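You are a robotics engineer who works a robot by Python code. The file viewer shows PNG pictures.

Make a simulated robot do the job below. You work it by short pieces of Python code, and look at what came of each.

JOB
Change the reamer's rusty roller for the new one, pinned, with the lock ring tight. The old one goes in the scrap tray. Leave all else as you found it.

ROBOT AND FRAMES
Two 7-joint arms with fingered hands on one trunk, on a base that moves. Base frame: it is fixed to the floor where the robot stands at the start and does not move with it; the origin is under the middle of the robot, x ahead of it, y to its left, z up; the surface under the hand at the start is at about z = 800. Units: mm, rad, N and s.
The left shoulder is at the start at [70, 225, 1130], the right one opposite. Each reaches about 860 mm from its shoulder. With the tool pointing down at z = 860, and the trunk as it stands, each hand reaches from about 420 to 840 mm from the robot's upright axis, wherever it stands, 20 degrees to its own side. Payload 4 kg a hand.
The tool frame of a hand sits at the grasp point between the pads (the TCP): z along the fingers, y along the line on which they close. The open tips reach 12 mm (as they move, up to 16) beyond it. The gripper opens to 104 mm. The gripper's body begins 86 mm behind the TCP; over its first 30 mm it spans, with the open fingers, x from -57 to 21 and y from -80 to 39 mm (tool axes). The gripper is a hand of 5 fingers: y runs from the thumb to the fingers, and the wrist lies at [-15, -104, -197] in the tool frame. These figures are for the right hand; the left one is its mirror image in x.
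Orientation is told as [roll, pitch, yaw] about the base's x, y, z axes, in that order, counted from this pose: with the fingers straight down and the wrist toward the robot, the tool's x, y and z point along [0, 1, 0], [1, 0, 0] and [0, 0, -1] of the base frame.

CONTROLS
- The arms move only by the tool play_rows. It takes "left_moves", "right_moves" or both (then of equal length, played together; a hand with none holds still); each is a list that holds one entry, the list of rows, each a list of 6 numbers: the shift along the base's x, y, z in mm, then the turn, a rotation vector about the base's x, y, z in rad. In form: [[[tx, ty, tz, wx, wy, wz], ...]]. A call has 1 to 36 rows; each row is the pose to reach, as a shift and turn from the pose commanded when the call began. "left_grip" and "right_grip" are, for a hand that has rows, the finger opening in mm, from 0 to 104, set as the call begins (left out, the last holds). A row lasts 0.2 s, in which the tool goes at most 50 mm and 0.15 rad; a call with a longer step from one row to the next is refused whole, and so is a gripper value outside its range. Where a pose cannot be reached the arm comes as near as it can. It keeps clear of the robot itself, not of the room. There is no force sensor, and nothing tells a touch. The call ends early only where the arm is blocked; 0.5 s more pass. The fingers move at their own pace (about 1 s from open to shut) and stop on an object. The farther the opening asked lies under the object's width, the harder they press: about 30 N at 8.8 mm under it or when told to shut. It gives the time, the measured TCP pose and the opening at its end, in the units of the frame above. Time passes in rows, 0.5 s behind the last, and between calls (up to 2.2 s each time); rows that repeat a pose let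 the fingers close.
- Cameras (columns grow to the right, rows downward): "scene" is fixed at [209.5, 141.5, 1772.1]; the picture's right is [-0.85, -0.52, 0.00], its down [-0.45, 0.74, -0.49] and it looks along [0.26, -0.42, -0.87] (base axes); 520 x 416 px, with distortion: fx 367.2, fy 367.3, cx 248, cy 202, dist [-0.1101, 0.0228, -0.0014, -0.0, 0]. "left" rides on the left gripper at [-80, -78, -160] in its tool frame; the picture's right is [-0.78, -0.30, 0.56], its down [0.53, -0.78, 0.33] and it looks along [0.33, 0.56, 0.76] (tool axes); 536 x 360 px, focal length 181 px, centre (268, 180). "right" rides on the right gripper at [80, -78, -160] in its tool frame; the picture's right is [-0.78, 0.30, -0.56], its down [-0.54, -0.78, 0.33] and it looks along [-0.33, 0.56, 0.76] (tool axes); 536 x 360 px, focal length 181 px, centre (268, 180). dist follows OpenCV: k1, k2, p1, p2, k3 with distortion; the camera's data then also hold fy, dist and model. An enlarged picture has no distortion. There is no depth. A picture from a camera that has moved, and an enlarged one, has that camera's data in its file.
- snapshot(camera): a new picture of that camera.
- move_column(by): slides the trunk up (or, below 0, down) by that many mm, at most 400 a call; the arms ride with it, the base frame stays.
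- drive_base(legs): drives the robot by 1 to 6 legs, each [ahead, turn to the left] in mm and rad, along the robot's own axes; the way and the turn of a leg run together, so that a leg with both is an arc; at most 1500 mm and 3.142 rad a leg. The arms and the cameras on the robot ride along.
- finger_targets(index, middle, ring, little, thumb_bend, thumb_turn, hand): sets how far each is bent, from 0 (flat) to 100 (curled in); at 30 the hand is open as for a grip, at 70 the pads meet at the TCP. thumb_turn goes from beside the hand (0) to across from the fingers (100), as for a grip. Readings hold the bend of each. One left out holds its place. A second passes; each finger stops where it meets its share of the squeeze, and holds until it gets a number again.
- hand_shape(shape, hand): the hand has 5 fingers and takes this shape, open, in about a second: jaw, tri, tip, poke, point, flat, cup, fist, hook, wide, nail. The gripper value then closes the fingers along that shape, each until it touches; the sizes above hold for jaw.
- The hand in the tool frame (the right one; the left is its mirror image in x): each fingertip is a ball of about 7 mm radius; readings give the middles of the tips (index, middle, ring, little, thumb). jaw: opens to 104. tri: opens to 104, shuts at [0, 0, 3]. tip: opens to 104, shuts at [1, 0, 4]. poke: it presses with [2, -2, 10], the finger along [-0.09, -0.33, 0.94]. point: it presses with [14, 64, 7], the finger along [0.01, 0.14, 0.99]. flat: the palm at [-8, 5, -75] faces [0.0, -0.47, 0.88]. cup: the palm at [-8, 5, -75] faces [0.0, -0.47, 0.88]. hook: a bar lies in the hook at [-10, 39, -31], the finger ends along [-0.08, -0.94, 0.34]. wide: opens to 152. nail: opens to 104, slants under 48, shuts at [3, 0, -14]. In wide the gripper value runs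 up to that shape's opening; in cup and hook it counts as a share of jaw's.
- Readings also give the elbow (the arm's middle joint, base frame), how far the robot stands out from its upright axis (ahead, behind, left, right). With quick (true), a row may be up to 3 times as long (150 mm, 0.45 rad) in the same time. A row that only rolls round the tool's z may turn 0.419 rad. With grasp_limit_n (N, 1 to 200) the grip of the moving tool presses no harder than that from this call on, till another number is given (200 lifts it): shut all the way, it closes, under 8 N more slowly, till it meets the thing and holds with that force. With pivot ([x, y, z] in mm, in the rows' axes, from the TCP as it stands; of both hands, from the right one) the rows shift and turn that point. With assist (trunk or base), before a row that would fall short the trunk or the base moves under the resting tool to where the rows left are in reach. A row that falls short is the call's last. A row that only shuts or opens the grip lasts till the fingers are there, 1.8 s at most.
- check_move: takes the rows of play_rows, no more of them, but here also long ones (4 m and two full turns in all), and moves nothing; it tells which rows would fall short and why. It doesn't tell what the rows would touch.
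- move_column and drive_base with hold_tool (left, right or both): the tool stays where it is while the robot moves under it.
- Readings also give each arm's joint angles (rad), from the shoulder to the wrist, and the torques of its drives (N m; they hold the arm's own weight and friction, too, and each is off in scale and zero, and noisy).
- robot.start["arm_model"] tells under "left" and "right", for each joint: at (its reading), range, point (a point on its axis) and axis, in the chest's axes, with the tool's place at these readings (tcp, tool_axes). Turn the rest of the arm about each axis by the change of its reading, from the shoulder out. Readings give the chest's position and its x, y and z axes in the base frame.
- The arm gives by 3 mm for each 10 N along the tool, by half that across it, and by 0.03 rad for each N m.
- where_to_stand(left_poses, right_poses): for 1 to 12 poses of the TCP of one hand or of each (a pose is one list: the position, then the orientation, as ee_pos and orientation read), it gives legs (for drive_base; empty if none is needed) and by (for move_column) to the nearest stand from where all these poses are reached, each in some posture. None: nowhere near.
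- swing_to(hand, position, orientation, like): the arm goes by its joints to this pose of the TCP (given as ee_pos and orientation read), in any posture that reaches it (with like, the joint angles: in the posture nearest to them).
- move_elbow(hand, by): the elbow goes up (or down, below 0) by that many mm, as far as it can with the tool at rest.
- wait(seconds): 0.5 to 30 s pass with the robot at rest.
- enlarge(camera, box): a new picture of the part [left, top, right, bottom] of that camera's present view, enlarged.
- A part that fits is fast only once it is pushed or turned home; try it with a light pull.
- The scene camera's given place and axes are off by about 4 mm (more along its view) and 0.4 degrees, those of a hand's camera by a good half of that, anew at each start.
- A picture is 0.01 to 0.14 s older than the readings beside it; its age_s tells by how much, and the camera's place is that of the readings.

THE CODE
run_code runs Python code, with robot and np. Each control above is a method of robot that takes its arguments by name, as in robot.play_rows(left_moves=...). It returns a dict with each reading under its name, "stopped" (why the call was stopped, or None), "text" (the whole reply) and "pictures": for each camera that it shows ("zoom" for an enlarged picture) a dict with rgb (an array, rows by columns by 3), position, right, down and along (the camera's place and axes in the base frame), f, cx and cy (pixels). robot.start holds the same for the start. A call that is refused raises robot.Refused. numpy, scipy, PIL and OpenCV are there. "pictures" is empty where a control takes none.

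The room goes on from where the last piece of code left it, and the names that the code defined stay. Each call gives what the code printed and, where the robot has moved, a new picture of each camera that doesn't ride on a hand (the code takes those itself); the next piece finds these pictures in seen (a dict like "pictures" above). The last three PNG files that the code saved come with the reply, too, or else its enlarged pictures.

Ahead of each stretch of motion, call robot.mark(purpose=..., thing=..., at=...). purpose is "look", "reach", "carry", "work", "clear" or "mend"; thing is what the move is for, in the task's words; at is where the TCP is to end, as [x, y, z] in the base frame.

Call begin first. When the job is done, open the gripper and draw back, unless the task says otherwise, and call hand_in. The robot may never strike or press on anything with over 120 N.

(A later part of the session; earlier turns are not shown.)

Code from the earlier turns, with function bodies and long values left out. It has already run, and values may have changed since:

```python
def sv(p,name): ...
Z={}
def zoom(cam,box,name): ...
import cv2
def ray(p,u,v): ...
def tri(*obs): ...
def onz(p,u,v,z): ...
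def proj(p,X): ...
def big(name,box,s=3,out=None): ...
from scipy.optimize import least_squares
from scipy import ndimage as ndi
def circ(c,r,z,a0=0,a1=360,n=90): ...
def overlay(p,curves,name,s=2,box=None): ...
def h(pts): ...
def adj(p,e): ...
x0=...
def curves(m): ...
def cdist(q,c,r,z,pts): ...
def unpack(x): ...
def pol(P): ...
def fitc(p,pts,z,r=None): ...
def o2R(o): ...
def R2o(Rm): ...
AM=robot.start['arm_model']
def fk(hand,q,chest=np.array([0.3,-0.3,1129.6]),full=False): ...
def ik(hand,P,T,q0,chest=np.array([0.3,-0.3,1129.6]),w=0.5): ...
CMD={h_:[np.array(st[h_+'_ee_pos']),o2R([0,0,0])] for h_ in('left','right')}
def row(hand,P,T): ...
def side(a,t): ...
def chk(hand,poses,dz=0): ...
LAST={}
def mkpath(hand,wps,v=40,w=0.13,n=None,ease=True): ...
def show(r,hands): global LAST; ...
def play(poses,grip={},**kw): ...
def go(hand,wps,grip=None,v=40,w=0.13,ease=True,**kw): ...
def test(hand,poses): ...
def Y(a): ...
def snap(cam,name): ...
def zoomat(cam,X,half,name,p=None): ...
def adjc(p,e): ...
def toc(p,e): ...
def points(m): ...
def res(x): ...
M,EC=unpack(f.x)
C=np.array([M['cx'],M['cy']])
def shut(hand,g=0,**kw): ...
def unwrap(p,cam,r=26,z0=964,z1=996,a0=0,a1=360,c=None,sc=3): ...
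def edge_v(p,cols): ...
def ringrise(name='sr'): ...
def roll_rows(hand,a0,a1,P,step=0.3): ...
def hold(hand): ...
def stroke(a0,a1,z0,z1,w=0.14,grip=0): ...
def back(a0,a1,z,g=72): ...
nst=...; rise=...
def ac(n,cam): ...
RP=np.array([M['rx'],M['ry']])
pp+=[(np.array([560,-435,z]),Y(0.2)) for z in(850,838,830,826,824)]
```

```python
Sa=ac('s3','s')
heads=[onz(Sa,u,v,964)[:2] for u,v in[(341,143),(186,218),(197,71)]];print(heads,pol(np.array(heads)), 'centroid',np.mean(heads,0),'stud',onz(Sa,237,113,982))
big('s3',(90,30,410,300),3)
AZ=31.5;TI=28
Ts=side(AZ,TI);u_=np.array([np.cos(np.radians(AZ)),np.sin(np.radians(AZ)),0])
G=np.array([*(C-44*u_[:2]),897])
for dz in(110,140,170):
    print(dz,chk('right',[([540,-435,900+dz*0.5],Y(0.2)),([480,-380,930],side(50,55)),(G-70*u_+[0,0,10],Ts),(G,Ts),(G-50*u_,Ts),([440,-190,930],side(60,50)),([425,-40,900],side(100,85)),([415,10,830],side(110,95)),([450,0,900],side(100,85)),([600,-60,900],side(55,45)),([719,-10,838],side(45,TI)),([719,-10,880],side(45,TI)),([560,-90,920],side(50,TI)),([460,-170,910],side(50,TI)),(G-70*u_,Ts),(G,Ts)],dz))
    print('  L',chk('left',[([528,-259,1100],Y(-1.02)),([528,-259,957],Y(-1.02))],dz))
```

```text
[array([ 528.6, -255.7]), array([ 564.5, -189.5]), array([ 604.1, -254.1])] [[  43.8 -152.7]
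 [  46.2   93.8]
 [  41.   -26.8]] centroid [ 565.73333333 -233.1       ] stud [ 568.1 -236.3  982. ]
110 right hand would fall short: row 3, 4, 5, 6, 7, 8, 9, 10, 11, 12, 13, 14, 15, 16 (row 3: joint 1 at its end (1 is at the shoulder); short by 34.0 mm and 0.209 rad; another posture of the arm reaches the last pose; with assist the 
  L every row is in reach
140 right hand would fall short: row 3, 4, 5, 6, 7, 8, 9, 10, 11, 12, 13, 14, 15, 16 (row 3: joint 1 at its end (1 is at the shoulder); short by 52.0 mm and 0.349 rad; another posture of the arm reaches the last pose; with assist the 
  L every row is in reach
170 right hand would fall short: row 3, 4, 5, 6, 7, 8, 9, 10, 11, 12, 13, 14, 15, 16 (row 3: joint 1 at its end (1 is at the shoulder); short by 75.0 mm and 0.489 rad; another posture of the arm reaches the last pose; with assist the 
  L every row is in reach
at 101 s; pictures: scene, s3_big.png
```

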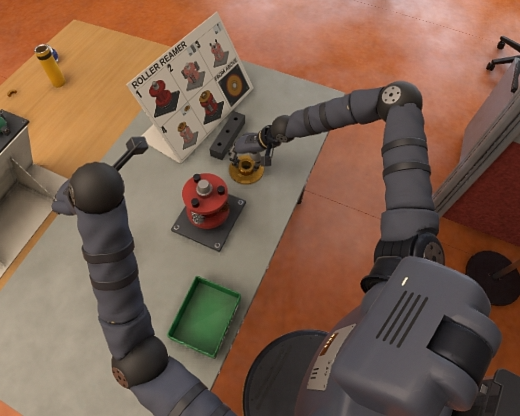

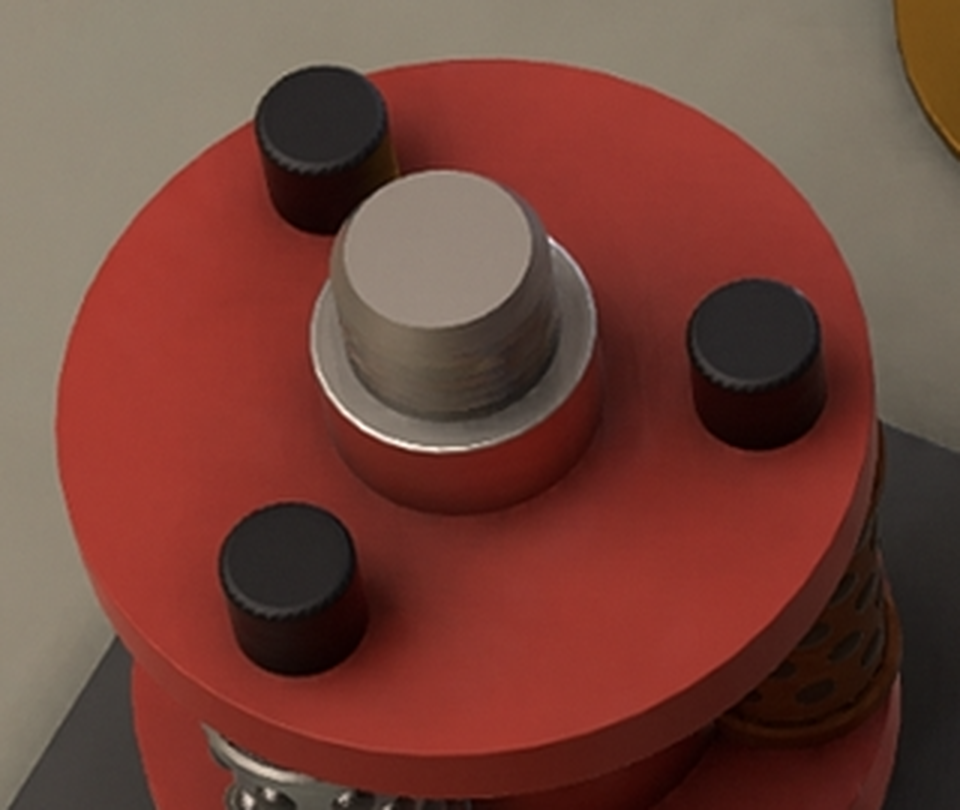

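```python
np.set_printoptions(suppress=True,linewidth=200)
def allik(hand,P,T,dz,n=40,seed=0):
    rg=np.array(AM[hand]['range']);rs=np.random.RandomState(seed);out=[]
    for i in range(n):
        q,e=ik(hand,np.array(P,float),T,rs.uniform(rg[:,0],rg[:,1]),np.array([.3,-.3,1129.6+dz]),w=0.05)
        if e<1:out.append(q)
    return out
for dz in(130,):
    for nm,(P,T) in {'pre':(G-70*u_+[0,0,10],Ts),'tray':([415,10,830],side(110,95)),'new':([719,-10,838],side(45,TI))}.items():
        sol=allik('right',P,T,dz,30);print(nm)
        for q in sorted(sol,key=lambda q:q[0]):
            _,_,pts=fk('right',q,np.array([.3,-.3,1129.6+dz]),True);print('  ',q.round(2),'elbow',pts[3].round(),'wrist',pts[5].round())
```

```text
pre
   [-0.45  0.45 -0.01  2.14 -0.29 -0.6   2.02] elbow [ -42. -367.  983.] wrist [ 261. -301.  986.]
   [-0.45  0.45 -0.01  2.14  2.84  0.6  -1.12] elbow [ -42. -369.  984.] wrist [ 261. -301.  986.]
   [-0.45  0.45 -0.01  2.14  2.84  0.6  -1.12] elbow [ -42. -369.  984.] wrist [ 261. -301.  986.]
   [-0.45  0.4   0.02  2.14 -0.24 -0.58  1.93] elbow [ -45. -353.  977.] wrist [ 261. -301.  986.]
   [-0.41  0.76 -0.23  2.14 -0.53 -0.73  2.52] elbow [  -8. -449. 1030.] wrist [ 261. -301.  986.]
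   [-0.39 -0.02  0.27  2.14  0.24 -0.58  1.11] elbow [ -37. -225.  947.] wrist [ 261. -301.  986.]
   [-0.37 -0.08  0.31  2.14 -2.84  0.6  -2.15] elbow [ -32. -206.  946.] wrist [ 261. -301.  986.]
   [-0.37 -0.08  0.31  2.14 -2.84  0.6  -2.15] elbow [ -32. -206.  946.] wrist [ 261. -301.  986.]
   [-0.37 -0.08  0.31  2.14 -2.84  0.6  -2.15] elbow [ -32. -206.  946.] wrist [ 261. -301.  986.]
   [-0.36 -0.12  0.34  2.14 -2.8   0.62 -2.24] elbow [ -27. -191.  945.] wrist [ 261. -301.  986.]
   [-0.33  0.92 -0.39  2.14  2.55  0.83 -0.41] elbow [  21. -483. 1059.] wrist [ 261. -301.  986.]
   [-0.28  0.99 -0.48  2.14  2.53  0.88 -0.32] elbow [  36. -496. 1073.] wrist [ 261. -301.  986.]
   [-0.27 -0.32  0.49  2.14 -2.64  0.71 -2.57] elbow [   3. -132.  950.] wrist [ 261. -301.  986.]
   [-0.23 -0.38  0.55  2.14  0.54 -0.75  0.47] elbow [  17. -112.  954.] wrist [ 261. -301.  986.]
   [-0.23 -0.38  0.55  2.14 -2.6   0.75 -2.67] elbow [  17. -112.  954.] wrist [ 261. -301.  986.]
   [-0.1   1.12 -0.73  2.14 -0.64 -0.97  2.98] elbow [  69. -516. 1102.] wrist [ 261. -301.  986.]
   [ 0.32  1.23 -1.23  2.14  2.51  1.09  0.03] elbow [ 117. -529. 1139.] wrist [ 261. -301.  986.]
   [ 0.65  1.24 -1.62  2.14  2.52  1.16  0.14] elbow [ 145. -531. 1160.] wrist [ 261. -301.  986.]
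   [ 0.72  1.24 -1.7   2.14 -0.62 -1.18 -2.98] elbow [ 151. -531. 1164.] wrist [ 261. -301.  986.]
   [ 0.72  1.24 -1.7   2.14 -0.62 -1.18 -2.98] elbow [ 151. -531. 1164.] wrist [ 261. -301.  986.]
   [ 0.96  1.22 -1.98  2.14 -0.61 -1.23 -2.9 ] elbow [ 173. -529. 1178.] wrist [ 261. -301.  986.]
   [ 2.94  2.08  2.55  2.14  2.51  0.93 -0.24] elbow [  53. -507. 1088.] wrist [ 261. -301.  986.]
tray
   [-0.22 -0.38 -0.4   1.95 -0.44 -1.2  -0.17] elbow [ 22. -95. 960.] wrist [ 316.  -24. 1028.]
   [-0.22 -0.37 -0.41  1.95  2.71  1.2   2.98] elbow [ 22. -98. 958.] wrist [ 316.  -24. 1028.]
   [-0.22 -0.37 -0.41  1.95  2.71  1.2   2.98] elbow [ 22. -98. 958.] wrist [ 316.  -24. 1028.]
   [-0.12 -0.19 -0.53  1.95 -0.37 -1.29  0.05] elbow [  48. -153.  938.] wrist [ 316.  -24. 1028.]
   [-0.03 -0.05 -0.64  1.95  2.84  1.35 -2.92] elbow [  77. -196.  930.] wrist [ 316.  -24. 1028.]
   [-0.03 -0.05 -0.64  1.95  2.84  1.35 -2.92] elbow [  77. -196.  930.] wrist [ 316.  -24. 1028.]
   [-0.   -0.02 -0.67  1.95 -0.28 -1.36  0.26] elbow [  85. -206.  930.] wrist [ 316.  -24. 1028.]
   [ 0.21  0.19 -0.91  1.95 -0.14 -1.42  0.58] elbow [ 150. -272.  942.] wrist [ 316.  -24. 1028.]
   [ 0.42  0.31 -1.14  1.95 -0.02 -1.44  0.83] elbow [ 207. -309.  971.] wrist [ 316.  -24. 1028.]
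   [ 0.45  0.32 -1.18  1.95 -0.   -1.44  0.86] elbow [ 215. -313.  976.] wrist [ 316.  -24. 1028.]
   [ 0.6   0.37 -1.35  1.95  0.08 -1.44  1.03] elbow [ 253. -327. 1004.] wrist [ 316.  -24. 1028.]
   [ 1.09  0.35 -1.87  1.95 -2.84  1.35 -1.63] elbow [ 348. -322. 1110.] wrist [ 316.  -24. 1028.]
   [ 1.09  0.35 -1.87  1.95 -2.84  1.35 -1.63] elbow [ 348. -322. 1110.] wrist [ 316.  -24. 1028.]
   [ 1.09  0.35 -1.87  1.95 -2.84  1.35 -1.63] elbow [ 348. -322. 1110.] wrist [ 316.  -24. 1028.]
   [ 1.09  0.35 -1.87  1.95 -2.84  1.35 -1.63] elbow [ 348. -322. 1110.] wrist [ 316.  -24. 1028.]
   [ 1.09  0.35 -1.87  1.95 -2.84  1.35 -1.63] elbow [ 348. -322. 1110.] wrist [ 316.  -24. 1028.]
   [ 1.21  0.31 -2.    1.95  0.35 -1.31  1.63] elbow [ 366. -309. 1140.] wrist [ 316.  -24. 1028.]
   [ 1.29  0.28 -2.08  1.95 -2.76  1.28 -1.43] elbow [ 377. -298. 1160.] wrist [ 316.  -24. 1028.]
   [ 1.37  0.22 -2.17  1.95 -2.73  1.24 -1.32] elbow [ 387. -282. 1184.] wrist [ 316.  -24. 1028.]
new
   [ 0.43 -0.29 -0.05  0.97  2.45  0.27 -1.4 ] elbow [ 220. -130.  981.] wrist [517. -64. 917.]
   [ 0.43 -0.25 -0.13  0.97 -0.72 -0.3   1.86] elbow [ 222. -142.  978.] wrist [517. -64. 917.]
   [ 0.43 -0.38  0.14  0.97 -0.54 -0.21  1.4 ] elbow [ 218. -105.  989.] wrist [517. -64. 917.]
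   [ 0.43 -0.38  0.14  0.97 -0.54 -0.21  1.4 ] elbow [ 218. -105.  989.] wrist [517. -64. 917.]
   [ 0.43 -0.38  0.14  0.97 -0.54 -0.21  1.4 ] elbow [ 218. -105.  989.] wrist [517. -64. 917.]
   [ 0.43 -0.38  0.14  0.97 -0.54 -0.21  1.4 ] elbow [ 218. -105.  989.] wrist [517. -64. 917.]
   [ 0.43 -0.38  0.14  0.97 -0.54 -0.21  1.4 ] elbow [ 218. -105.  989.] wrist [517. -64. 917.]
   [ 0.47 -0.12 -0.39  0.97 -0.75 -0.39  2.17] elbow [ 234. -178.  977.] wrist [517. -64. 917.]
   [ 0.48 -0.1  -0.43  0.97  2.39  0.41 -0.93] elbow [ 237. -184.  977.] wrist [517. -64. 917.]
   [ 0.48 -0.09 -0.46  0.97  2.39  0.42 -0.9 ] elbow [ 239. -188.  978.] wrist [517. -64. 917.]
   [ 0.75  0.16 -1.2   0.97 -0.54 -0.66  2.84] elbow [ 299. -258. 1023.] wrist [517. -64. 917.]
   [ 0.82  0.18 -1.35  0.97  2.65  0.7  -0.2 ] elbow [ 312. -264. 1038.] wrist [517. -64. 917.]
   [ 0.82  0.18 -1.36  0.97 -0.48 -0.7   2.95] elbow [ 313. -265. 1039.] wrist [517. -64. 917.]
   [ 1.07  0.16 -1.89  0.97 -0.26 -0.79 -2.98] elbow [ 355. -260. 1095.] wrist [517. -64. 917.]
   [ 1.31 -0.02 -2.55  0.97  0.04 -0.83 -2.53] elbow [ 385. -206. 1160.] wrist [517. -64. 917.]
at 101 s; pictures: none, as the robot has not moved
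```

```python
qn=np.array(LAST['right_joint angles']);ch=np.array([.3,-.3,1129.6+130])
for Pp,Tp in[([420,-345,960],Ts),([440,-330,930],Ts)]:
  for like in([-0.45,0.45,0,2.14,-0.29,-0.6,2.02],[-0.41,0.76,-0.23,2.14,-0.53,-0.73,2.52],[0.32,1.23,-1.23,2.14,2.51,1.09,0.03]):
    q1,e=ik('right',np.array(Pp,float),Tp,np.array(like),ch,w=0.3);print(Pp,q1.round(2),round(e,2))
    for u in np.linspace(0,1,7):
        P,T,pts=fk('right',qn+(q1-qn)*u,ch,True);print('   ',P.round(),T[:,2].round(2),'cam',(P+T@[80,-78,-160]).round(),'elbow',pts[3].round())
```

```text
[420, -345, 960] [-0.72  0.6   0.24  2.33 -0.12 -0.58  2.06] 0.0
    [ 561. -435.  956.] [ 0.  0. -1.] cam [ 468. -373. 1115.] elbow [ 220. -507. 1345.]
    [ 497. -445.  921.] [-0.03  0.14 -0.99] cam [ 422. -391. 1093.] elbow [ 158. -541. 1304.]
    [ 450. -433.  894.] [-0.    0.28 -0.96] cam [ 384. -391. 1073.] elbow [  94. -555. 1255.]
    [ 421. -408.  881.] [ 0.11  0.4  -0.91] cam [ 354. -378. 1061.] elbow [  33. -548. 1200.]
    [ 412. -378.  885.] [ 0.28  0.49 -0.82] cam [ 332. -360. 1063.] elbow [ -20. -521. 1144.]
    [ 415. -354.  912.] [ 0.51  0.52 -0.68] cam [ 313. -344. 1078.] elbow [ -63. -476. 1090.]
    [ 420. -345.  960.] [ 0.75  0.46 -0.47] cam [ 291. -333. 1106.] elbow [ -93. -415. 1044.]
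[420, -345, 960] [-0.79  0.87  0.15  2.33 -0.42 -0.66  2.55] 0.0
    [ 561. -435.  956.] [ 0.  0. -1.] cam [ 468. -373. 1115.] elbow [ 220. -507. 1345.]
    [ 495. -444.  915.] [-0.07  0.11 -0.99] cam [ 427. -385. 1088.] elbow [ 169. -536. 1312.]
    [ 445. -437.  885.] [-0.06  0.22 -0.97] cam [ 392. -384. 1065.] elbow [ 117. -552. 1272.]
    [ 416. -416.  868.] [ 0.04  0.33 -0.94] cam [ 365. -372. 1051.] elbow [  65. -554. 1230.]
    [ 407. -389.  871.] [ 0.23  0.42 -0.88] cam [ 343. -357. 1053.] elbow [  16. -543. 1185.]
    [ 412. -363.  901.] [ 0.48  0.48 -0.73] cam [ 321. -342. 1072.] elbow [ -28. -517. 1140.]
    [ 420. -345.  960.] [ 0.75  0.46 -0.47] cam [ 291. -333. 1106.] elbow [ -65. -480. 1098.]
[420, -345, 960] [ 0.27  1.55 -1.27  2.33  2.44  1.07  0.23] 0.0
    [ 561. -435.  956.] [ 0.  0. -1.] cam [ 468. -373. 1115.] elbow [ 220. -507. 1345.]
    [ 533. -446.  962.] [ 0.12  0.15 -0.98] cam [ 430. -395. 1120.] elbow [ 179. -524. 1350.]
    [ 506. -444.  964.] [ 0.27  0.3  -0.92] cam [ 394. -404. 1119.] elbow [ 142. -537. 1342.]
    [ 482. -430.  964.] [ 0.42  0.41 -0.81] cam [ 361. -400. 1114.] elbow [ 111. -547. 1323.]
    [ 461. -408.  963.] [ 0.56  0.47 -0.68] cam [ 333. -385. 1109.] elbow [  90. -553. 1297.]
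    [ 441. -379.  961.] [ 0.68  0.48 -0.56] cam [ 310. -361. 1105.] elbow [  80. -555. 1266.]
    [ 420. -345.  960.] [ 0.75  0.46 -0.47] cam [ 291. -333. 1106.] elbow [  83. -555. 1236.]
[440, -330, 930] [-0.6   0.54  0.13  2.23 -0.2  -0.56  2.05] 0.0
    [ 561. -435.  956.] [ 0.  0. -1.] cam [ 468. -373. 1115.] elbow [ 220. -507. 1345.]
    [ 499. -458.  921.] [-0.02  0.12 -0.99] cam [ 423. -400. 1091.] elbow [ 154. -542. 1304.]
    [ 451. -452.  890.] [ 0.02  0.25 -0.97] cam [ 384. -404. 1066.] elbow [  89. -555. 1251.]
    [ 423. -427.  868.] [ 0.13  0.37 -0.92] cam [ 355. -390. 1047.] elbow [  30. -546. 1191.]
    [ 416. -391.  865.] [ 0.3   0.46 -0.84] cam [ 336. -366. 1041.] elbow [ -19. -515. 1128.]
    [ 426. -355.  885.] [ 0.52  0.5  -0.69] cam [ 324. -340. 1051.] elbow [ -54. -464. 1068.]
    [ 440. -330.  930.] [ 0.75  0.46 -0.47] cam [ 311. -318. 1076.] elbow [ -73. -398. 1017.]
[440, -330, 930] [-0.62  0.85 -0.03  2.23 -0.5  -0.68  2.58] 0.0
    [ 561. -435.  956.] [ 0.  0. -1.] cam [ 468. -373. 1115.] elbow [ 220. -507. 1345.]
    [ 495. -459.  917.] [-0.07  0.09 -0.99] cam [ 428. -395. 1088.] elbow [ 167. -537. 1313.]
    [ 445. -460.  882.] [-0.06  0.19 -0.98] cam [ 394. -398. 1060.] elbow [ 113. -553. 1272.]
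    [ 416. -441.  857.] [ 0.04  0.29 -0.96] cam [ 368. -387. 1038.] elbow [  64. -554. 1225.]
    [ 411. -407.  851.] [ 0.23  0.38 -0.9 ] cam [ 350. -365. 1032.] elbow [  20. -540. 1174.]
    [ 423. -367.  874.] [ 0.49  0.45 -0.75] cam [ 333. -340. 1045.] elbow [ -15. -513. 1121.]
    [ 440. -330.  930.] [ 0.75  0.46 -0.47] cam [ 311. -318. 1076.] elbow [ -41. -472. 1071.]
[440, -330, 930] [ 0.27  1.41 -1.25  2.23  2.45  1.07  0.16] 0.0
    [ 561. -435.  956.] [ 0.  0. -1.] cam [ 468. -373. 1115.] elbow [ 220. -507. 1345.]
    [ 534. -455.  961.] [ 0.14  0.15 -0.98] cam [ 431. -402. 1118.] elbow [ 175. -527. 1345.]
    [ 508. -458.  959.] [ 0.3   0.29 -0.91] cam [ 395. -415. 1112.] elbow [ 134. -542. 1330.]
    [ 487. -444.  953.] [ 0.46  0.4  -0.8 ] cam [ 364. -410. 1101.] elbow [ 104. -551. 1302.]
    [ 470. -417.  945.] [ 0.59  0.45 -0.67] cam [ 341. -389. 1088.] elbow [  86. -555. 1267.]
    [ 456. -378.  936.] [ 0.69  0.47 -0.55] cam [ 324. -357. 1079.] elbow [  83. -554. 1228.]
    [ 440. -330.  930.] [ 0.75  0.46 -0.47] cam [ 311. -318. 1076.] elbow [  96. -548. 1192.]
at 101 s; pictures: none, as the robot has not moved
```

```python
robot.mark(purpose='clear',thing='lock ring',at=[560,-435,954])
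shut('right',72)
zoomat('right',[560,-435,815],85,'p1')
r=robot.move_column(by=130);
for h_ in CMD:CMD[h_][0]=CMD[h_][0]+[0,0,130]
show(r,['left','right']);print(r['chest position'])
zoomat('right',[560,-435,815],55,'p2')
```

```text
t 102.4 stopped: None
right [ 560.6 -434.5  823.8] [0.0, 0.003, 0.207] err [ 0.6  0.5 -0.2] [-0.001  0.003  0.007] gap 75.0 
  q [-0.946, 2.103, 0.29, 1.6, 1.895, -0.23, 0.061] tau [12.4, 5.99, 5.77, -2.51, -0.15, 0.66, -0.09] elbow [219.6, -508.0, 1215.0] 
  tips [[9.1, 42.7, 3.8], [-9.1, 43.8, 4.1], [-24.7, -7.0, -58.1], [-37.2, -8.1, -63.4], [0.2, -43.6, 3.5]]
p1 3.15 times; it has an f, cx and cy of its own (360, 536, 3)
t 104.5 stopped: None
left [ 627.7    8.  1280.4] [0.0, 0.0, 0.0] err [ 1.2  0.3 -0.9] [0. 0. 0.] gap 103.8 
  q [1.459, -0.108, -0.524, 1.26, 0.335, -2.011, 0.593] tau [17.75, -0.86, 2.45, 3.8, -0.26, 0.68, 0.36] elbow [398.5, 179.7, 1241.3] 
  tips [[-6.2, 58.8, 3.6], [11.2, 58.8, 4.1], [28.5, 60.2, -0.6], [43.5, 56.4, -19.4], [-0.1, -59.0, 1.4]]
right [ 560.7 -435.2  953.7] [0.0, 0.003, 0.207] err [ 0.7 -0.2 -0.3] [-0.001  0.003  0.007] gap 75.0 
  q [-0.939, 2.119, 0.265, 1.599, 1.943, -0.213, 0.028] tau [12.59, 6.65, 5.31, -2.25, -0.1, 0.57, -0.05] elbow [225.9, -504.9, 1349.9] 
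  tips [[9.1, 42.7, 3.8], [-9.1, 43.8, 4.1], [-24.3, -7.2, -55.6], [-36.4, -9.2, -61.0], [0.2, -43.6, 3.5]]
[0.1, -0.1, 1260.6]
p2 4.87 times; it has an f, cx and cy of its own (360, 536, 3)
at 105 s; pictures: scene, p1.png, p2.png
```

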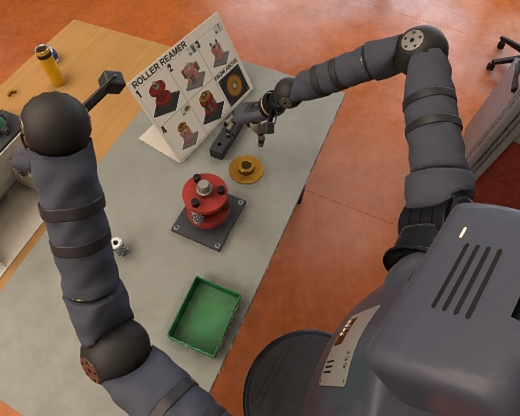

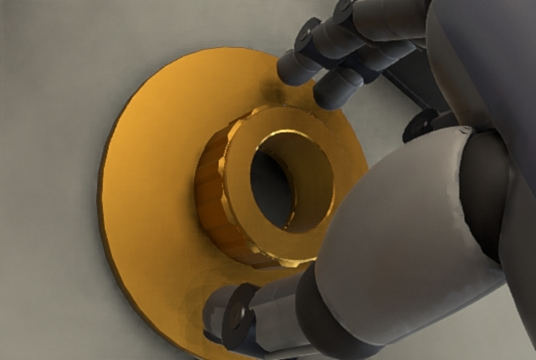

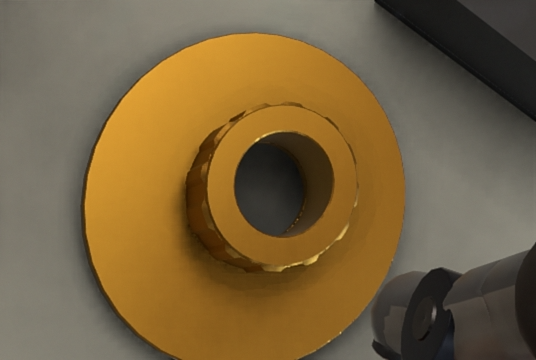

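```python
zoomat('scene',[719,-10,835],43,'s_new');zoomat('scene',[560,-435,815],43,'s_ring')
robot.mark(purpose='reach',thing='rusty roller',at=[*map(float,G.round(1))])
Pp=G-90*u_+[0,0,22]
r=robot.swing_to(hand='right',position=list(map(float,Pp)),orientation=list(map(float,R2o(Ts))),like=[-0.5,0.5,0.05,2.2,-0.25,-0.58,2.05])
CMD['right']=[Pp.copy(),Ts.copy()];show(r,['right'])
snap('right','b0');zoomat('right',G+[0,0,15],70,'b0z')
```

```text
s_new 5.74 times; it has an f, cx and cy of its own (417, 520, 3)
s_ring 6.02 times; it has an f, cx and cy of its own (417, 520, 3)
t 108.3 stopped: None
right [ 453.5 -305.3  918. ] [1.08, -0.006, -1.021] err [ 0.2  0.4 -1. ] [-0.006 -0.001  0.   ] gap 75.0 
  q [-0.52, 0.431, 0.068, 2.199, -0.223, -0.581, 1.943] tau [0.51, 4.6, 3.12, 6.91, -0.44, 0.63, -0.21] elbow [-61.9, -364.7, 990.0] 
  tips [[9.1, 42.7, 3.8], [-9.1, 43.8, 4.1], [-24.3, -7.2, -55.6], [-36.4, -9.2, -61.0], [0.2, -43.6, 3.5]]
b0z 3.83 times; it has an f, cx and cy of its own (360, 536, 3)
at 108 s; pictures: scene, s_ring.png, b0.png, b0z.png
```

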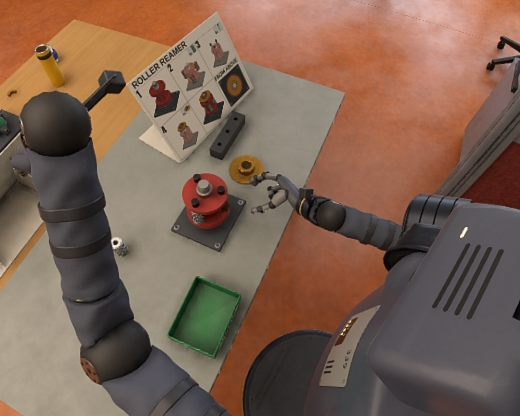

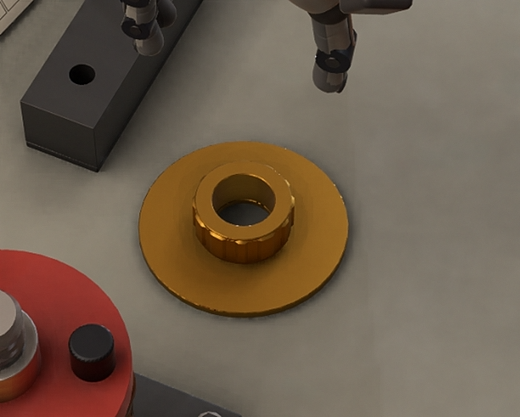

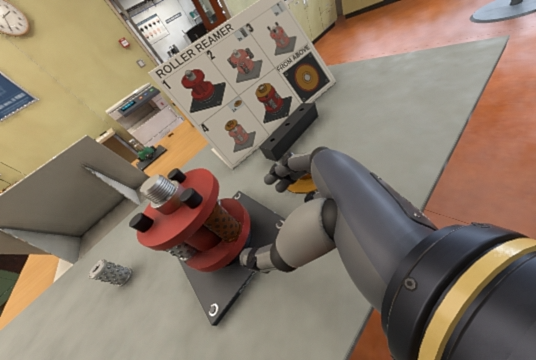

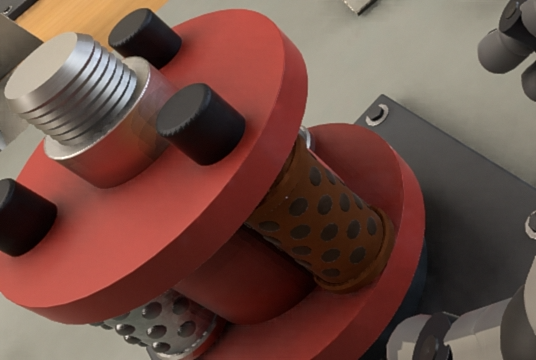

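```python
def pinxy(a,R=44.5):return C+R*np.array([np.cos(np.radians(a)),np.sin(np.radians(a))])
def body(A=-148.7):
    cs=[circ(C,M['rf'],M['zut']),circ(C,M['rf'],M['zub']),circ(C,M['rf'],M['zlt'])]
    cs.append(np.vstack([circ(pinxy(A+k*120),9.3,z,n=30) for k in range(3) for z in(944,961.5)]))
    cs.append(np.vstack([circ(pinxy(A),18,z,n=50) for z in(865,925)]))
    cs.append(circ(C,12.5,982));return cs
overlay(ac('b0z','r'),body(),'o1');overlay(ac('s3','s'),body(),'o2',3,[90,30,410,330])
```

```text
at 108 s; pictures: o1.png, o2.png
```

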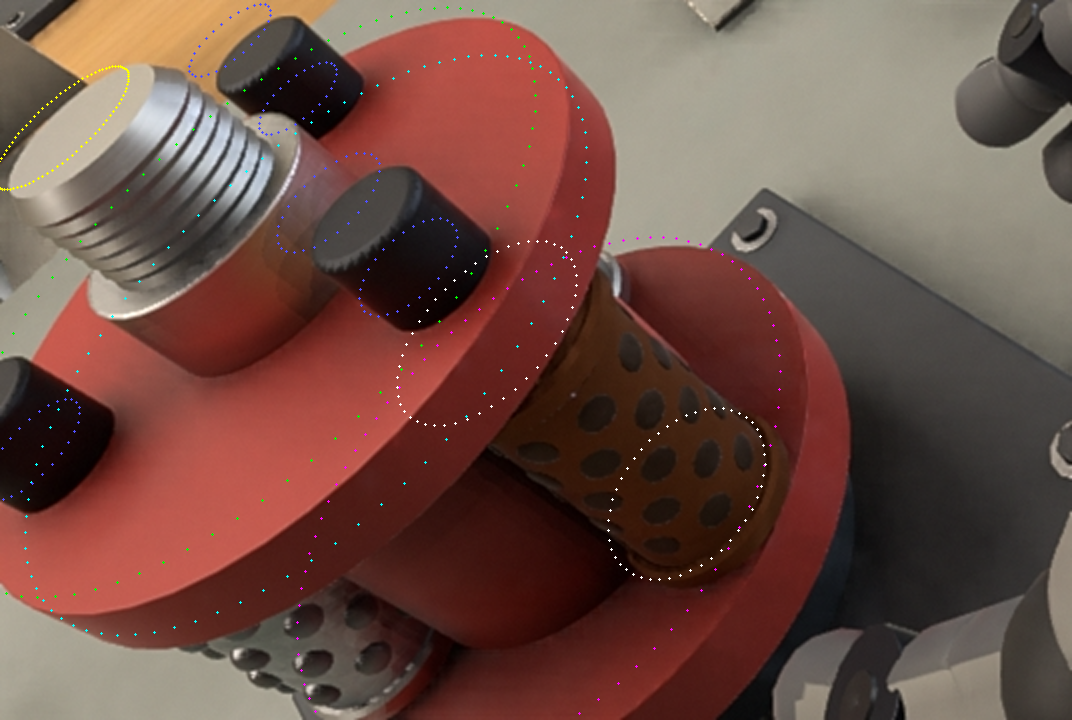

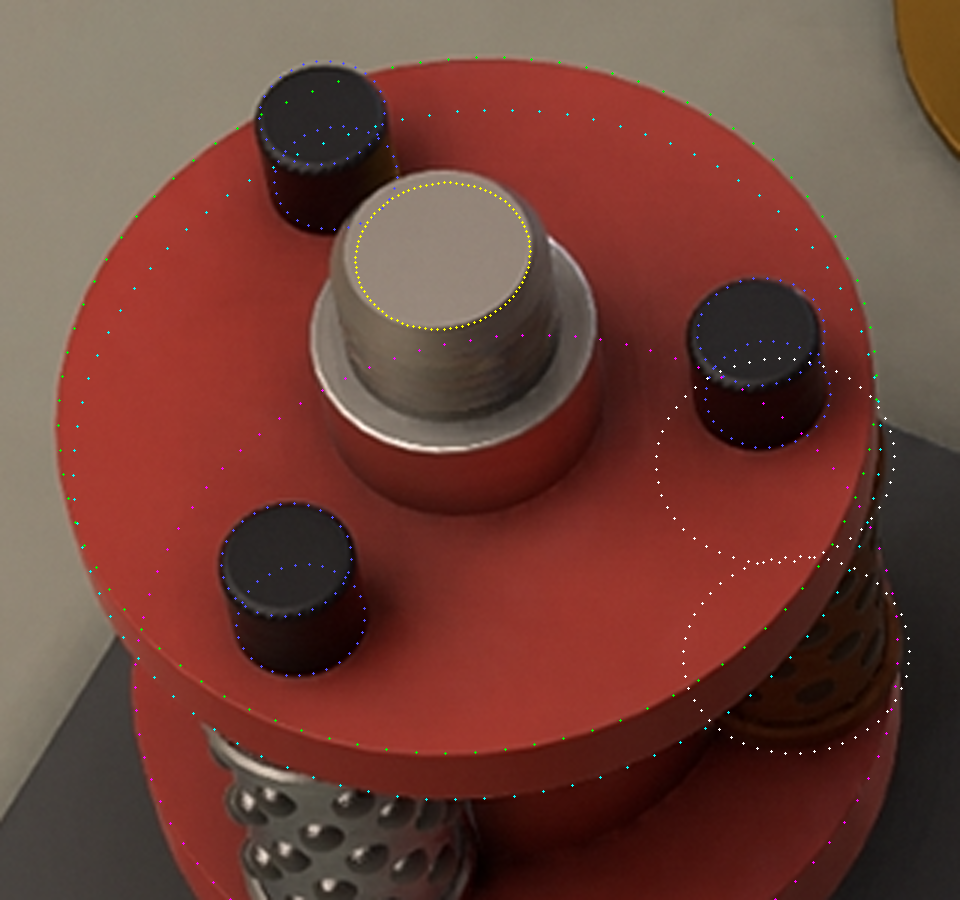

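```python
def hidden(cam,X,cyls):
    D=X-cam;L=np.linalg.norm(D,axis=1);hid=np.zeros(len(X),bool)
    for c in cyls:
        x,y,r,z0,z1=c[:5];r=r-0.15;z0+=.15;z1-=.15
        o=cam[:2]-[x,y];a=(D[:,:2]**2).sum(1);b=D[:,:2]@o;cc=o@o-r*r;disc=b*b-a*cc;ok=disc>0;s=np.sqrt(np.maximum(disc,0))
        t0=(-b-s)/a;t1=(-b+s)/a;ta=(z0-cam[2])/D[:,2];tb=(z1-cam[2])/D[:,2]
        lo=np.maximum(t0,np.minimum(ta,tb));hi=np.minimum(t1,np.maximum(ta,tb));hid|=ok&(lo<hi)&(lo<1-0.2/L)&(hi>0)
    return hid
def samples(cyls,cam,step=2.5):
    # cyl = x,y,r,z0,z1,flags[,tiltx,tilty]; returns index list and params
    S_=[]
    for i,c in enumerate(cyls):
        fl=c[5];n=max(24,int(2*np.pi*c[2]/step))
        if 't' in fl:S_+=[(i,0,a) for a in np.arange(n)*2*np.pi/n]
        if 'b' in fl:S_+=[(i,1,a) for a in np.arange(n)*2*np.pi/n]
        if 's' in fl:
            m=max(3,int((c[4]-c[3])/step*1.5))
            for k in(2,3):S_+=[(i,k,(j+.5)/m) for j in range(m)]
    return np.array(S_)
def spts(cyls,cam,S_):
    A=np.array([list(c[:5])+(list(c[6:8]) if len(c)>6 else [0,0]) for c in cyls],float)[S_[:,0].astype(int)];k=S_[:,1];a=S_[:,2].copy()
    o=cam[:2]-A[:,:2];b=np.arctan2(o[:,1],o[:,0]);dl=np.arccos(np.clip(A[:,2]/np.linalg.norm(o,axis=1),-1,1))
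    ang=np.where(k<2,a,np.where(k==2,b+dl,b-dl));z=np.where(k==0,A[:,4],np.where(k==1,A[:,3],A[:,3]+a*(A[:,4]-A[:,3])))
    dx=A[:,2]*np.cos(ang);dy=A[:,2]*np.sin(ang);dz=z-(A[:,3]+A[:,4])/2
    X=np.c_[A[:,0]+dx+A[:,5]*dz,A[:,1]+dy+A[:,6]*dz,z-A[:,5]*dx-A[:,6]*dy]
    T=np.where((k<2)[:,None],np.c_[-np.sin(ang),np.cos(ang),0*ang],np.c_[A[:,5],A[:,6],0*ang+1]);return X,T
def prep(p):
    if '_lab' not in p:
        p['_lab']=ndi.gaussian_filter(cv2.cvtColor(np.asarray(p['rgb']).astype('float32')/255,cv2.COLOR_RGB2Lab),(0.8,0.8,0))
    return p['_lab']
def visible(q,cyls,mask=None):
    S_=samples(cyls,q['position']);X,T=spts(cyls,q['position'],S_);uv=proj(q,X);H,W=q['rgb'].shape[:2]
    ok=~hidden(q['position'],X,[c for c in cyls if 'x' not in c[5]])&(uv[:,0]>3)&(uv[:,0]<W-4)&(uv[:,1]>3)&(uv[:,1]<H-4)
    if mask is not None:ok&=~mask(uv)
    S_,X,T,uv=S_[ok],X[ok],T[ok],uv[ok];t=proj(q,X+0.1*T)-uv;t/=np.linalg.norm(t,axis=1)[:,None];return S_,uv,np.c_[-t[:,1],t[:,0]]
def profile(lab,uv,n,ds):
    def at(d):
        P=(uv[:,None,:]+n[:,None,:]*d[None,:,None]).astype('float32');return cv2.remap(lab,P[...,0],P[...,1],cv2.INTER_LINEAR,borderMode=cv2.BORDER_REPLICATE)
    return np.linalg.norm(at(ds+.7)-at(ds-.7),axis=2)
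def coarse(p,q,cyls,R=24,mask=None):
    S_,uv,n=visible(q,cyls,mask);lab=prep(p);best=(-1,0,0)
    for du in range(-R,R+1,2):
        for dv_ in range(-R,R+1,2):
            s=np.minimum(profile(lab,uv+[du,dv_],n,np.array([-1.,0,1])).max(1),8).sum()
            if s>best[0]:best=(s,du,dv_)
    X,_=spts(cyls,q['position'],S_);d=np.median((X-q['position'])@q['along'])
    return -(q['right']*best[1]+q['down']*best[2])*d/q['f']
def snapto(p,q,cyls,k,mask=None):
    S_,uv,n=visible(q,cyls,mask);ds=np.arange(-k,k+.01,.25);g=profile(prep(p),uv,n,ds)
    i=(g*np.exp(-.5*(ds/k)**2)).argmax(1);gm=g[np.arange(len(i)),i];ok=(gm>1.5)&(i>0)&(i<len(ds)-1)
    return S_[ok],(uv+n*ds[i][:,None])[ok],n[ok],np.sqrt(np.minimum(gm[ok],10)/10)
def edgefit(views,model,x0,sig,camsig=(6,0.004),ks=(8,5,3,2,2),R=24,e0=None,verbose=True):
    # views: (picture(adjusted), mask); model(x,i)->cyls ; e: world shift+turn of each camera
    nx=len(x0);x0=np.array(x0,float);sig=np.array(sig,float);e=np.zeros((len(views),6)) if e0 is None else np.array(e0,float).copy();ep=e*0 if e0 is None else e.copy()
    if R:
        for i,(p,m) in enumerate(views):e[i,:3]+=coarse(p,adj(p,e[i]),model(x0,i),R,m)
    x=x0.copy();cs_=np.r_[[camsig[0]]*3,[camsig[1]]*3]
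    for k in ks:
        D=[snapto(p,adj(p,e[i]),model(x,i),k,m) for i,(p,m) in enumerate(views)]
        def rr(v,pri=True):
            xx=v[:nx];ee=v[nx:].reshape(-1,6);o=[]
            for i,(p,m) in enumerate(views):
                q=adj(p,ee[i]);S_,t,n,w=D[i];X,_=spts(model(xx,i),q['position'],S_);d=((proj(q,X)-t)*n).sum(1)*w
                o.append(np.sign(d)*np.sqrt(np.log1p((d/0.8)**2))*0.6 if pri else d)
            if pri:o+=[(xx-x0)/sig,((ee-ep)/cs_).ravel()]
            return np.concatenate(o)
        s=least_squares(rr,np.r_[x,e.ravel()],x_scale=np.r_[sig,np.tile(cs_,len(views))],max_nfev=25);x=s.x[:nx];e=s.x[nx:].reshape(-1,6)
    d=rr(s.x,False)
    if verbose:
        sd=np.sqrt(np.diag(np.linalg.inv(s.jac.T@s.jac)));print('n',len(d),'med res',np.median(abs(d)).round(2),'sd x',sd[:nx].round(2),'sd cam',sd[nx:nx+3].round(2))
    return x,e
def drawfit(p,e,cyls,name,s=2,box=None,extra=[]):
    q=adj(p,e);S_,_,_=visible(q,cyls);X,_=spts(cyls,q['position'],S_);overlay(q,[X]+extra,name,s,box)
def reamer(d,c=None,pins=(0,1,2),rollers=True):
    c=C if c is None else c
    rf,zut,zub,zlt,zlb,rb,zb,rh,zh,Rp,A=d[:11]
    cy=[(*c,rf,zub,zut,'tbs'),(*c,rf,zlb,zlt,'tbs'),(*c,rb,zut,zb,'ts'),(*c,15.5,zb,zb+19,''),(*c,30,zlt,zub,'')]
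    for k in range(3):
        xy=c+Rp*np.array([np.cos(np.radians(A+120*k)),np.sin(np.radians(A+120*k))])
        if k in pins:cy.append((*xy,rh,zut,zh-0.8,'bs'));cy.append((*xy,rh-.7,zh-1,zh,'t'))
        if k or rollers:cy.append((*xy,18,zlt,zlt+62,''))
    return cy
def polymask(*polys):
    from matplotlib.path import Path
    return lambda uv:np.any([Path(p).contains_points(uv) for p in polys],0)
d0=[60.6,944,929.7,864,846.3,20,961.5,9.3,961.5,44.5,-148.7]
V=[(ac('s3','s'),None),(ac('b0z','r'),None)]
DIM,e=edgefit(V,lambda x,i:reamer(x),d0,[.3,.01,1,2,2,1,2,.5,2,1,1]);print(DIM.round(2),e.round(4))
drawfit(V[1][0],e[1],reamer(DIM),'o1');drawfit(V[0][0],e[0],reamer(DIM),'o2')
```

```text
n 1085 med res 0.22 sd x [0.22 0.01 0.12 0.35 0.41 0.1  0.14 0.05 0.13 0.17 0.17] sd cam [1.96 2.   3.08]
[  60.65  944.    930.44  864.26  846.66   20.9   962.25    9.81  961.69   43.85 -148.57] [[-0.8186 -1.6998  1.5368  0.0019 -0.0002  0.0001]
 [ 5.2506  2.8849  3.2003 -0.0013  0.0008 -0.0004]]
at 108 s; pictures: o1.png, o2.png
```

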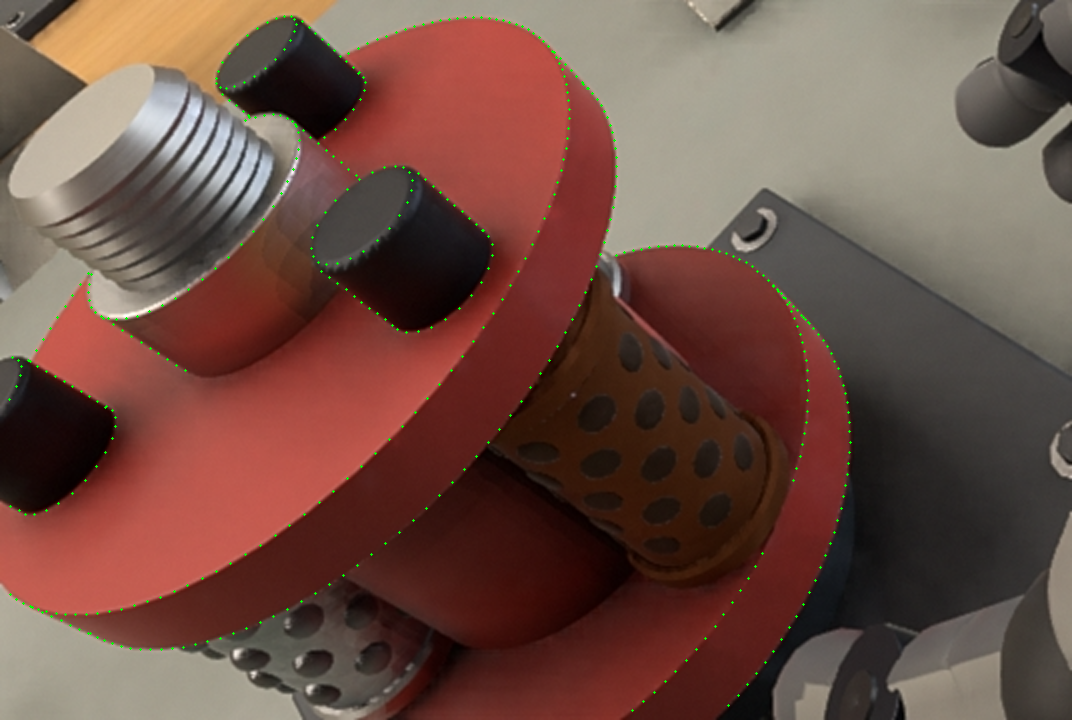

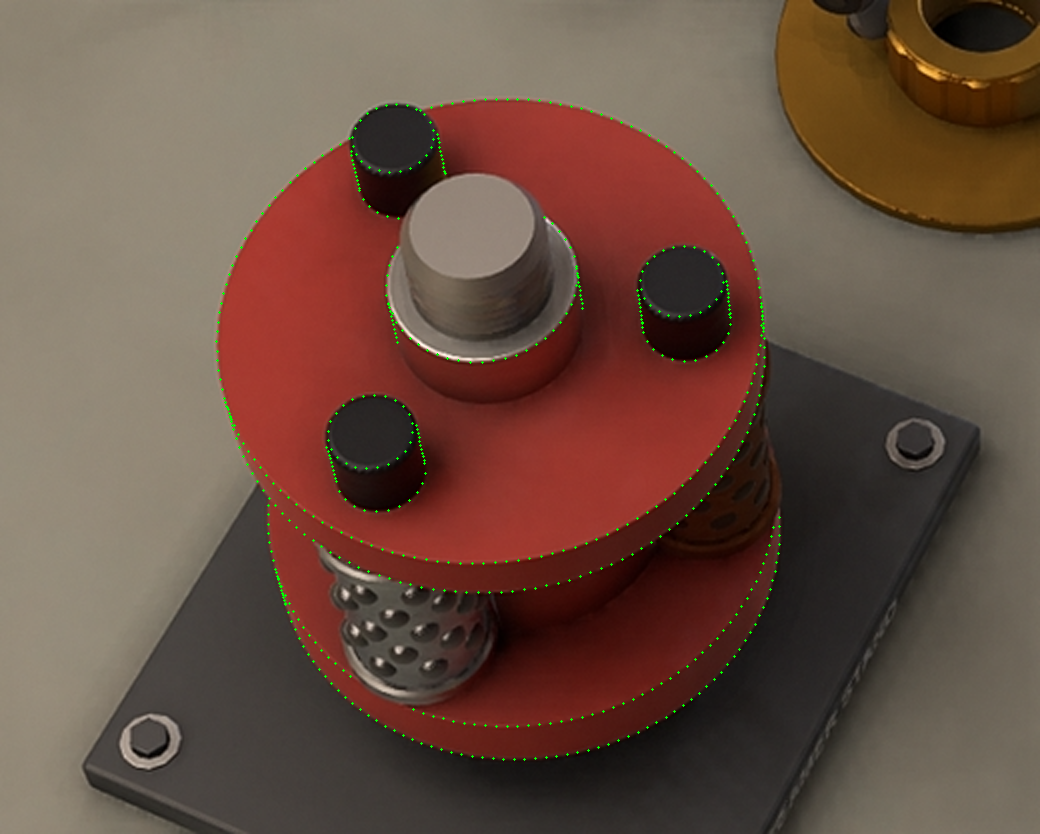

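```python
def ringcyl(c,zb,rd):
    r,th,rk,hk,rbo=rd
    return [(*c,r,zb,zb+th,'tb'),(*c,25.5,zb+th,zb+hk-1,''),(*c,rbo,zb+hk-.5,zb+hk,'tx')]
def bundle(views,model,x0,sig,ec0,ks=(6,4,3,2,2),R=20):
    nx=len(x0);x0=np.array(x0,float);sig=np.array(sig,float);cams='srl';ec=np.array([ec0[c] for c in cams]);e=np.zeros((len(views),6))
    ecs=np.array([[3.5]*3+[.006]*3]+[[1.6]*3+[.003]*3]*2);es=np.array([[v[3]]*3+[v[4]]*3 for v in views])
    def cam(i,ec,e):v=views[i];return adj(adjc(v[0],ec[cams.index(v[1])]),e[i])
    for i,v in enumerate(views):e[i,:3]+=coarse(v[0],cam(i,ec,e),model(x0,i),R,v[2])
    x=x0.copy()
    for k in ks:
        D=[snapto(v[0],cam(i,ec,e),model(x,i),k,v[2]) for i,v in enumerate(views)]
        def rr(w_):
            xx=w_[:nx];cc=w_[nx:nx+18].reshape(3,6);ee=w_[nx+18:].reshape(-1,6);o=[]
            for i,v in enumerate(views):
                q=cam(i,cc,ee);S_,t,n,w=D[i];X,_=spts(model(xx,i),q['position'],S_);d=((proj(q,X)-t)*n).sum(1)*w
                o.append(np.sign(d)*np.sqrt(np.log1p((d/0.8)**2))*0.6)
            return np.concatenate(o+[(xx-x0)/sig,(cc/ecs).ravel(),(ee/es).ravel()])
        s=least_squares(rr,np.r_[x,ec.ravel(),e.ravel()],x_scale=np.r_[sig,ecs.ravel(),es.ravel()],max_nfev=12);x=s.x[:nx];ec=s.x[nx:nx+18].reshape(3,6);e=s.x[nx+18:].reshape(-1,6)
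    sd=np.sqrt(np.diag(np.linalg.inv(s.jac.T@s.jac)));print('sd',sd[:nx].round(2),sd[nx:nx+18].round(4))
    return x,dict(zip(cams,ec)),e,[cam(i,ec,e) for i in range(len(views))]
hm1=polymask([(255,360),(255,280),(400,245),(440,150),(536,90),(536,360)],[(345,0),(345,70),(536,110),(536,0)])
hm2=polymask([(205,360),(205,275),(320,255),(360,170),(275,85),(275,0),(536,0),(536,360)])
hm3=polymask([(365,360),(365,265),(536,220),(536,360)])
BV=[(Z['s3'],'s',None,.1,1e-4,'open'),(Z['s_reamer2'],'s',None,.1,1e-4,0),(Z['s_ring'],'s',None,.1,1e-4,'table'),(Z['r_reamer2'],'r',None,1.2,.003,0),(Z['l_reamer'],'l',None,1.2,.003,0),
(Z['a1z'],'r',hm1,1.2,.003,0),(Z['g3'],'r',hm2,1.2,.003,1.41),(Z['b0z'],'r',None,1.5,.003,'open'),(Z['p1'],'r',hm2,1.2,.003,'table'),(Z['p2'],'r',hm3,1.2,.003,'table')]
def bmodel(x,i):
    st_=BV[i][5];c=x[11:13];rd=x[13:18]
    if st_=='table':return ringcyl(x[18:20],x[20],rd)
    cy=reamer(x[:11],c)
    if st_!='open':cy=[(*k[:5],k[5] if j<2 else '') for j,k in enumerate(cy)]+ringcyl(c,x[6]+st_,rd)
    return cy
x0=np.r_[DIM,C,55.5,4,25,28,16.5,560,-435,804];sg=[3,8,8,8,8,1,8,.5,8,2,1,5,5,3,2,1,3,1,5,5,8]
XB,EC2,eb,Q=bundle(BV,bmodel,x0,sg,EC);print(XB.round(2));print({k:v.round(4) for k,v in EC2.items()});print(eb.round(4))
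for j,i in enumerate((6,8,4)):drawfit(Q[i],np.zeros(6),bmodel(XB,i),'o%d'%j)
```

```text
Traceback (most recent call last):
  File "code39", line 22, in <module>
    hm1=polymask([(255,360),(255,280),(400,245),(440,150),(536,90),(536,360)],[(345,0),(345,70),(536,110),(536,0)])
  File "code38", line 85, in polymask
    from matplotlib.path import Path
ModuleNotFoundError: No module named 'matplotlib'
at 108 s; pictures: none, as the robot has not moved
```

```python
def polymask(*polys):
    im=np.zeros((420,540),'uint8')
    for p in polys:cv2.fillPoly(im,[np.array(p,'int32')],1)
    return lambda uv:im[np.clip(uv[:,1].astype(int),0,419),np.clip(uv[:,0].astype(int),0,539)]>0
hm1=polymask([(255,360),(255,280),(400,245),(440,150),(536,90),(536,360)],[(345,0),(345,70),(536,110),(536,0)])
hm2=polymask([(205,360),(205,275),(320,255),(360,170),(275,85),(275,0),(536,0),(536,360)])
hm3=polymask([(365,360),(365,265),(536,220),(536,360)])
BV=[(Z['s3'],'s',None,.1,1e-4,'open'),(Z['s_reamer2'],'s',None,.1,1e-4,0),(Z['s_ring'],'s',None,.1,1e-4,'table'),(Z['r_reamer2'],'r',None,1.2,.003,0),(Z['l_reamer'],'l',None,1.2,.003,0),
(Z['a1z'],'r',hm1,1.2,.003,0),(Z['g3'],'r',hm2,1.2,.003,1.41),(Z['b0z'],'r',None,1.5,.003,'open'),(Z['p1'],'r',hm2,1.2,.003,'table'),(Z['p2'],'r',hm3,1.2,.003,'table')]
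def bmodel(x,i):
    st_=BV[i][5];c=x[11:13];rd=x[13:18]
    if st_=='table':return ringcyl(x[18:20],x[20],rd)
    cy=reamer(x[:11],c)
    if st_!='open':cy=[(*k[:5],k[5] if j<2 else '') for j,k in enumerate(cy)]+ringcyl(c,x[6]+st_,rd)
    return cy
x0=np.r_[DIM,C,55.5,4,25,28,16.5,560,-435,804];sg=[3,8,8,8,8,1,8,.5,8,2,1,5,5,3,2,1,3,1,5,5,8]
XB,EC2,eb,Q=bundle(BV,bmodel,x0,sg,EC);print(XB.round(2));print({k:v.round(4) for k,v in EC2.items()});print(eb.round(4))
for j,i in enumerate((6,8,4)):drawfit(Q[i],np.zeros(6),bmodel(XB,i),'o%d'%j)
```

```text
sd [0.16 1.09 1.11 1.23 1.26 0.08 1.07 0.05 1.08 0.13 0.15 0.79 0.76 0.14 0.12 1.   0.16 0.06 0.89 0.88 1.31] [1.7152 1.3063 2.3012 0.001  0.0014 0.0024 0.7998 0.8251 0.967  0.0016 0.0015 0.0018 1.1956 1.1515 1.1624 0.0025 0.0023 0.0027]
[  60.99  941.15  927.56  861.03  843.2    21.03  959.83    9.86  958.97   44.07 -148.5   565.68 -235.71   55.7     4.82   25.     27.77   16.57  559.54 -437.89  800.3 ]
{'s': array([ 2.4537, -0.6887, -3.5654,  0.0035,  0.0059,  0.0029]), 'r': array([-0.1523, -0.0122,  0.0757,  0.0001,  0.0007, -0.0038]), 'l': array([ 0.6718,  0.3203,  2.6653, -0.0005,  0.0025, -0.0016])}
[[ 0.0033 -0.0003  0.0138 -0.     -0.      0.    ]
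 [ 0.0013 -0.0003 -0.0081  0.      0.      0.    ]
 [-0.0068  0.0003 -0.0029  0.      0.     -0.    ]
 [-1.2355 -0.1284  0.1313 -0.0004 -0.0004  0.001 ]
 [ 0.5811  0.3052 -1.4113 -0.0027  0.0012  0.0006]
 [-0.6038 -0.3265 -0.2373  0.0003  0.0014 -0.0003]
 [-0.2382 -0.541   0.1288  0.0006  0.0006 -0.    ]
 [ 1.47    1.204   1.4969 -0.0013 -0.0013  0.0001]
 [ 0.7539  0.0749  0.0166 -0.0014  0.0005  0.0004]
 [ 0.2559  0.0471  0.4902  0.     -0.0004  0.0001]]
at 108 s; pictures: o0.png, o1.png, o2.png
```

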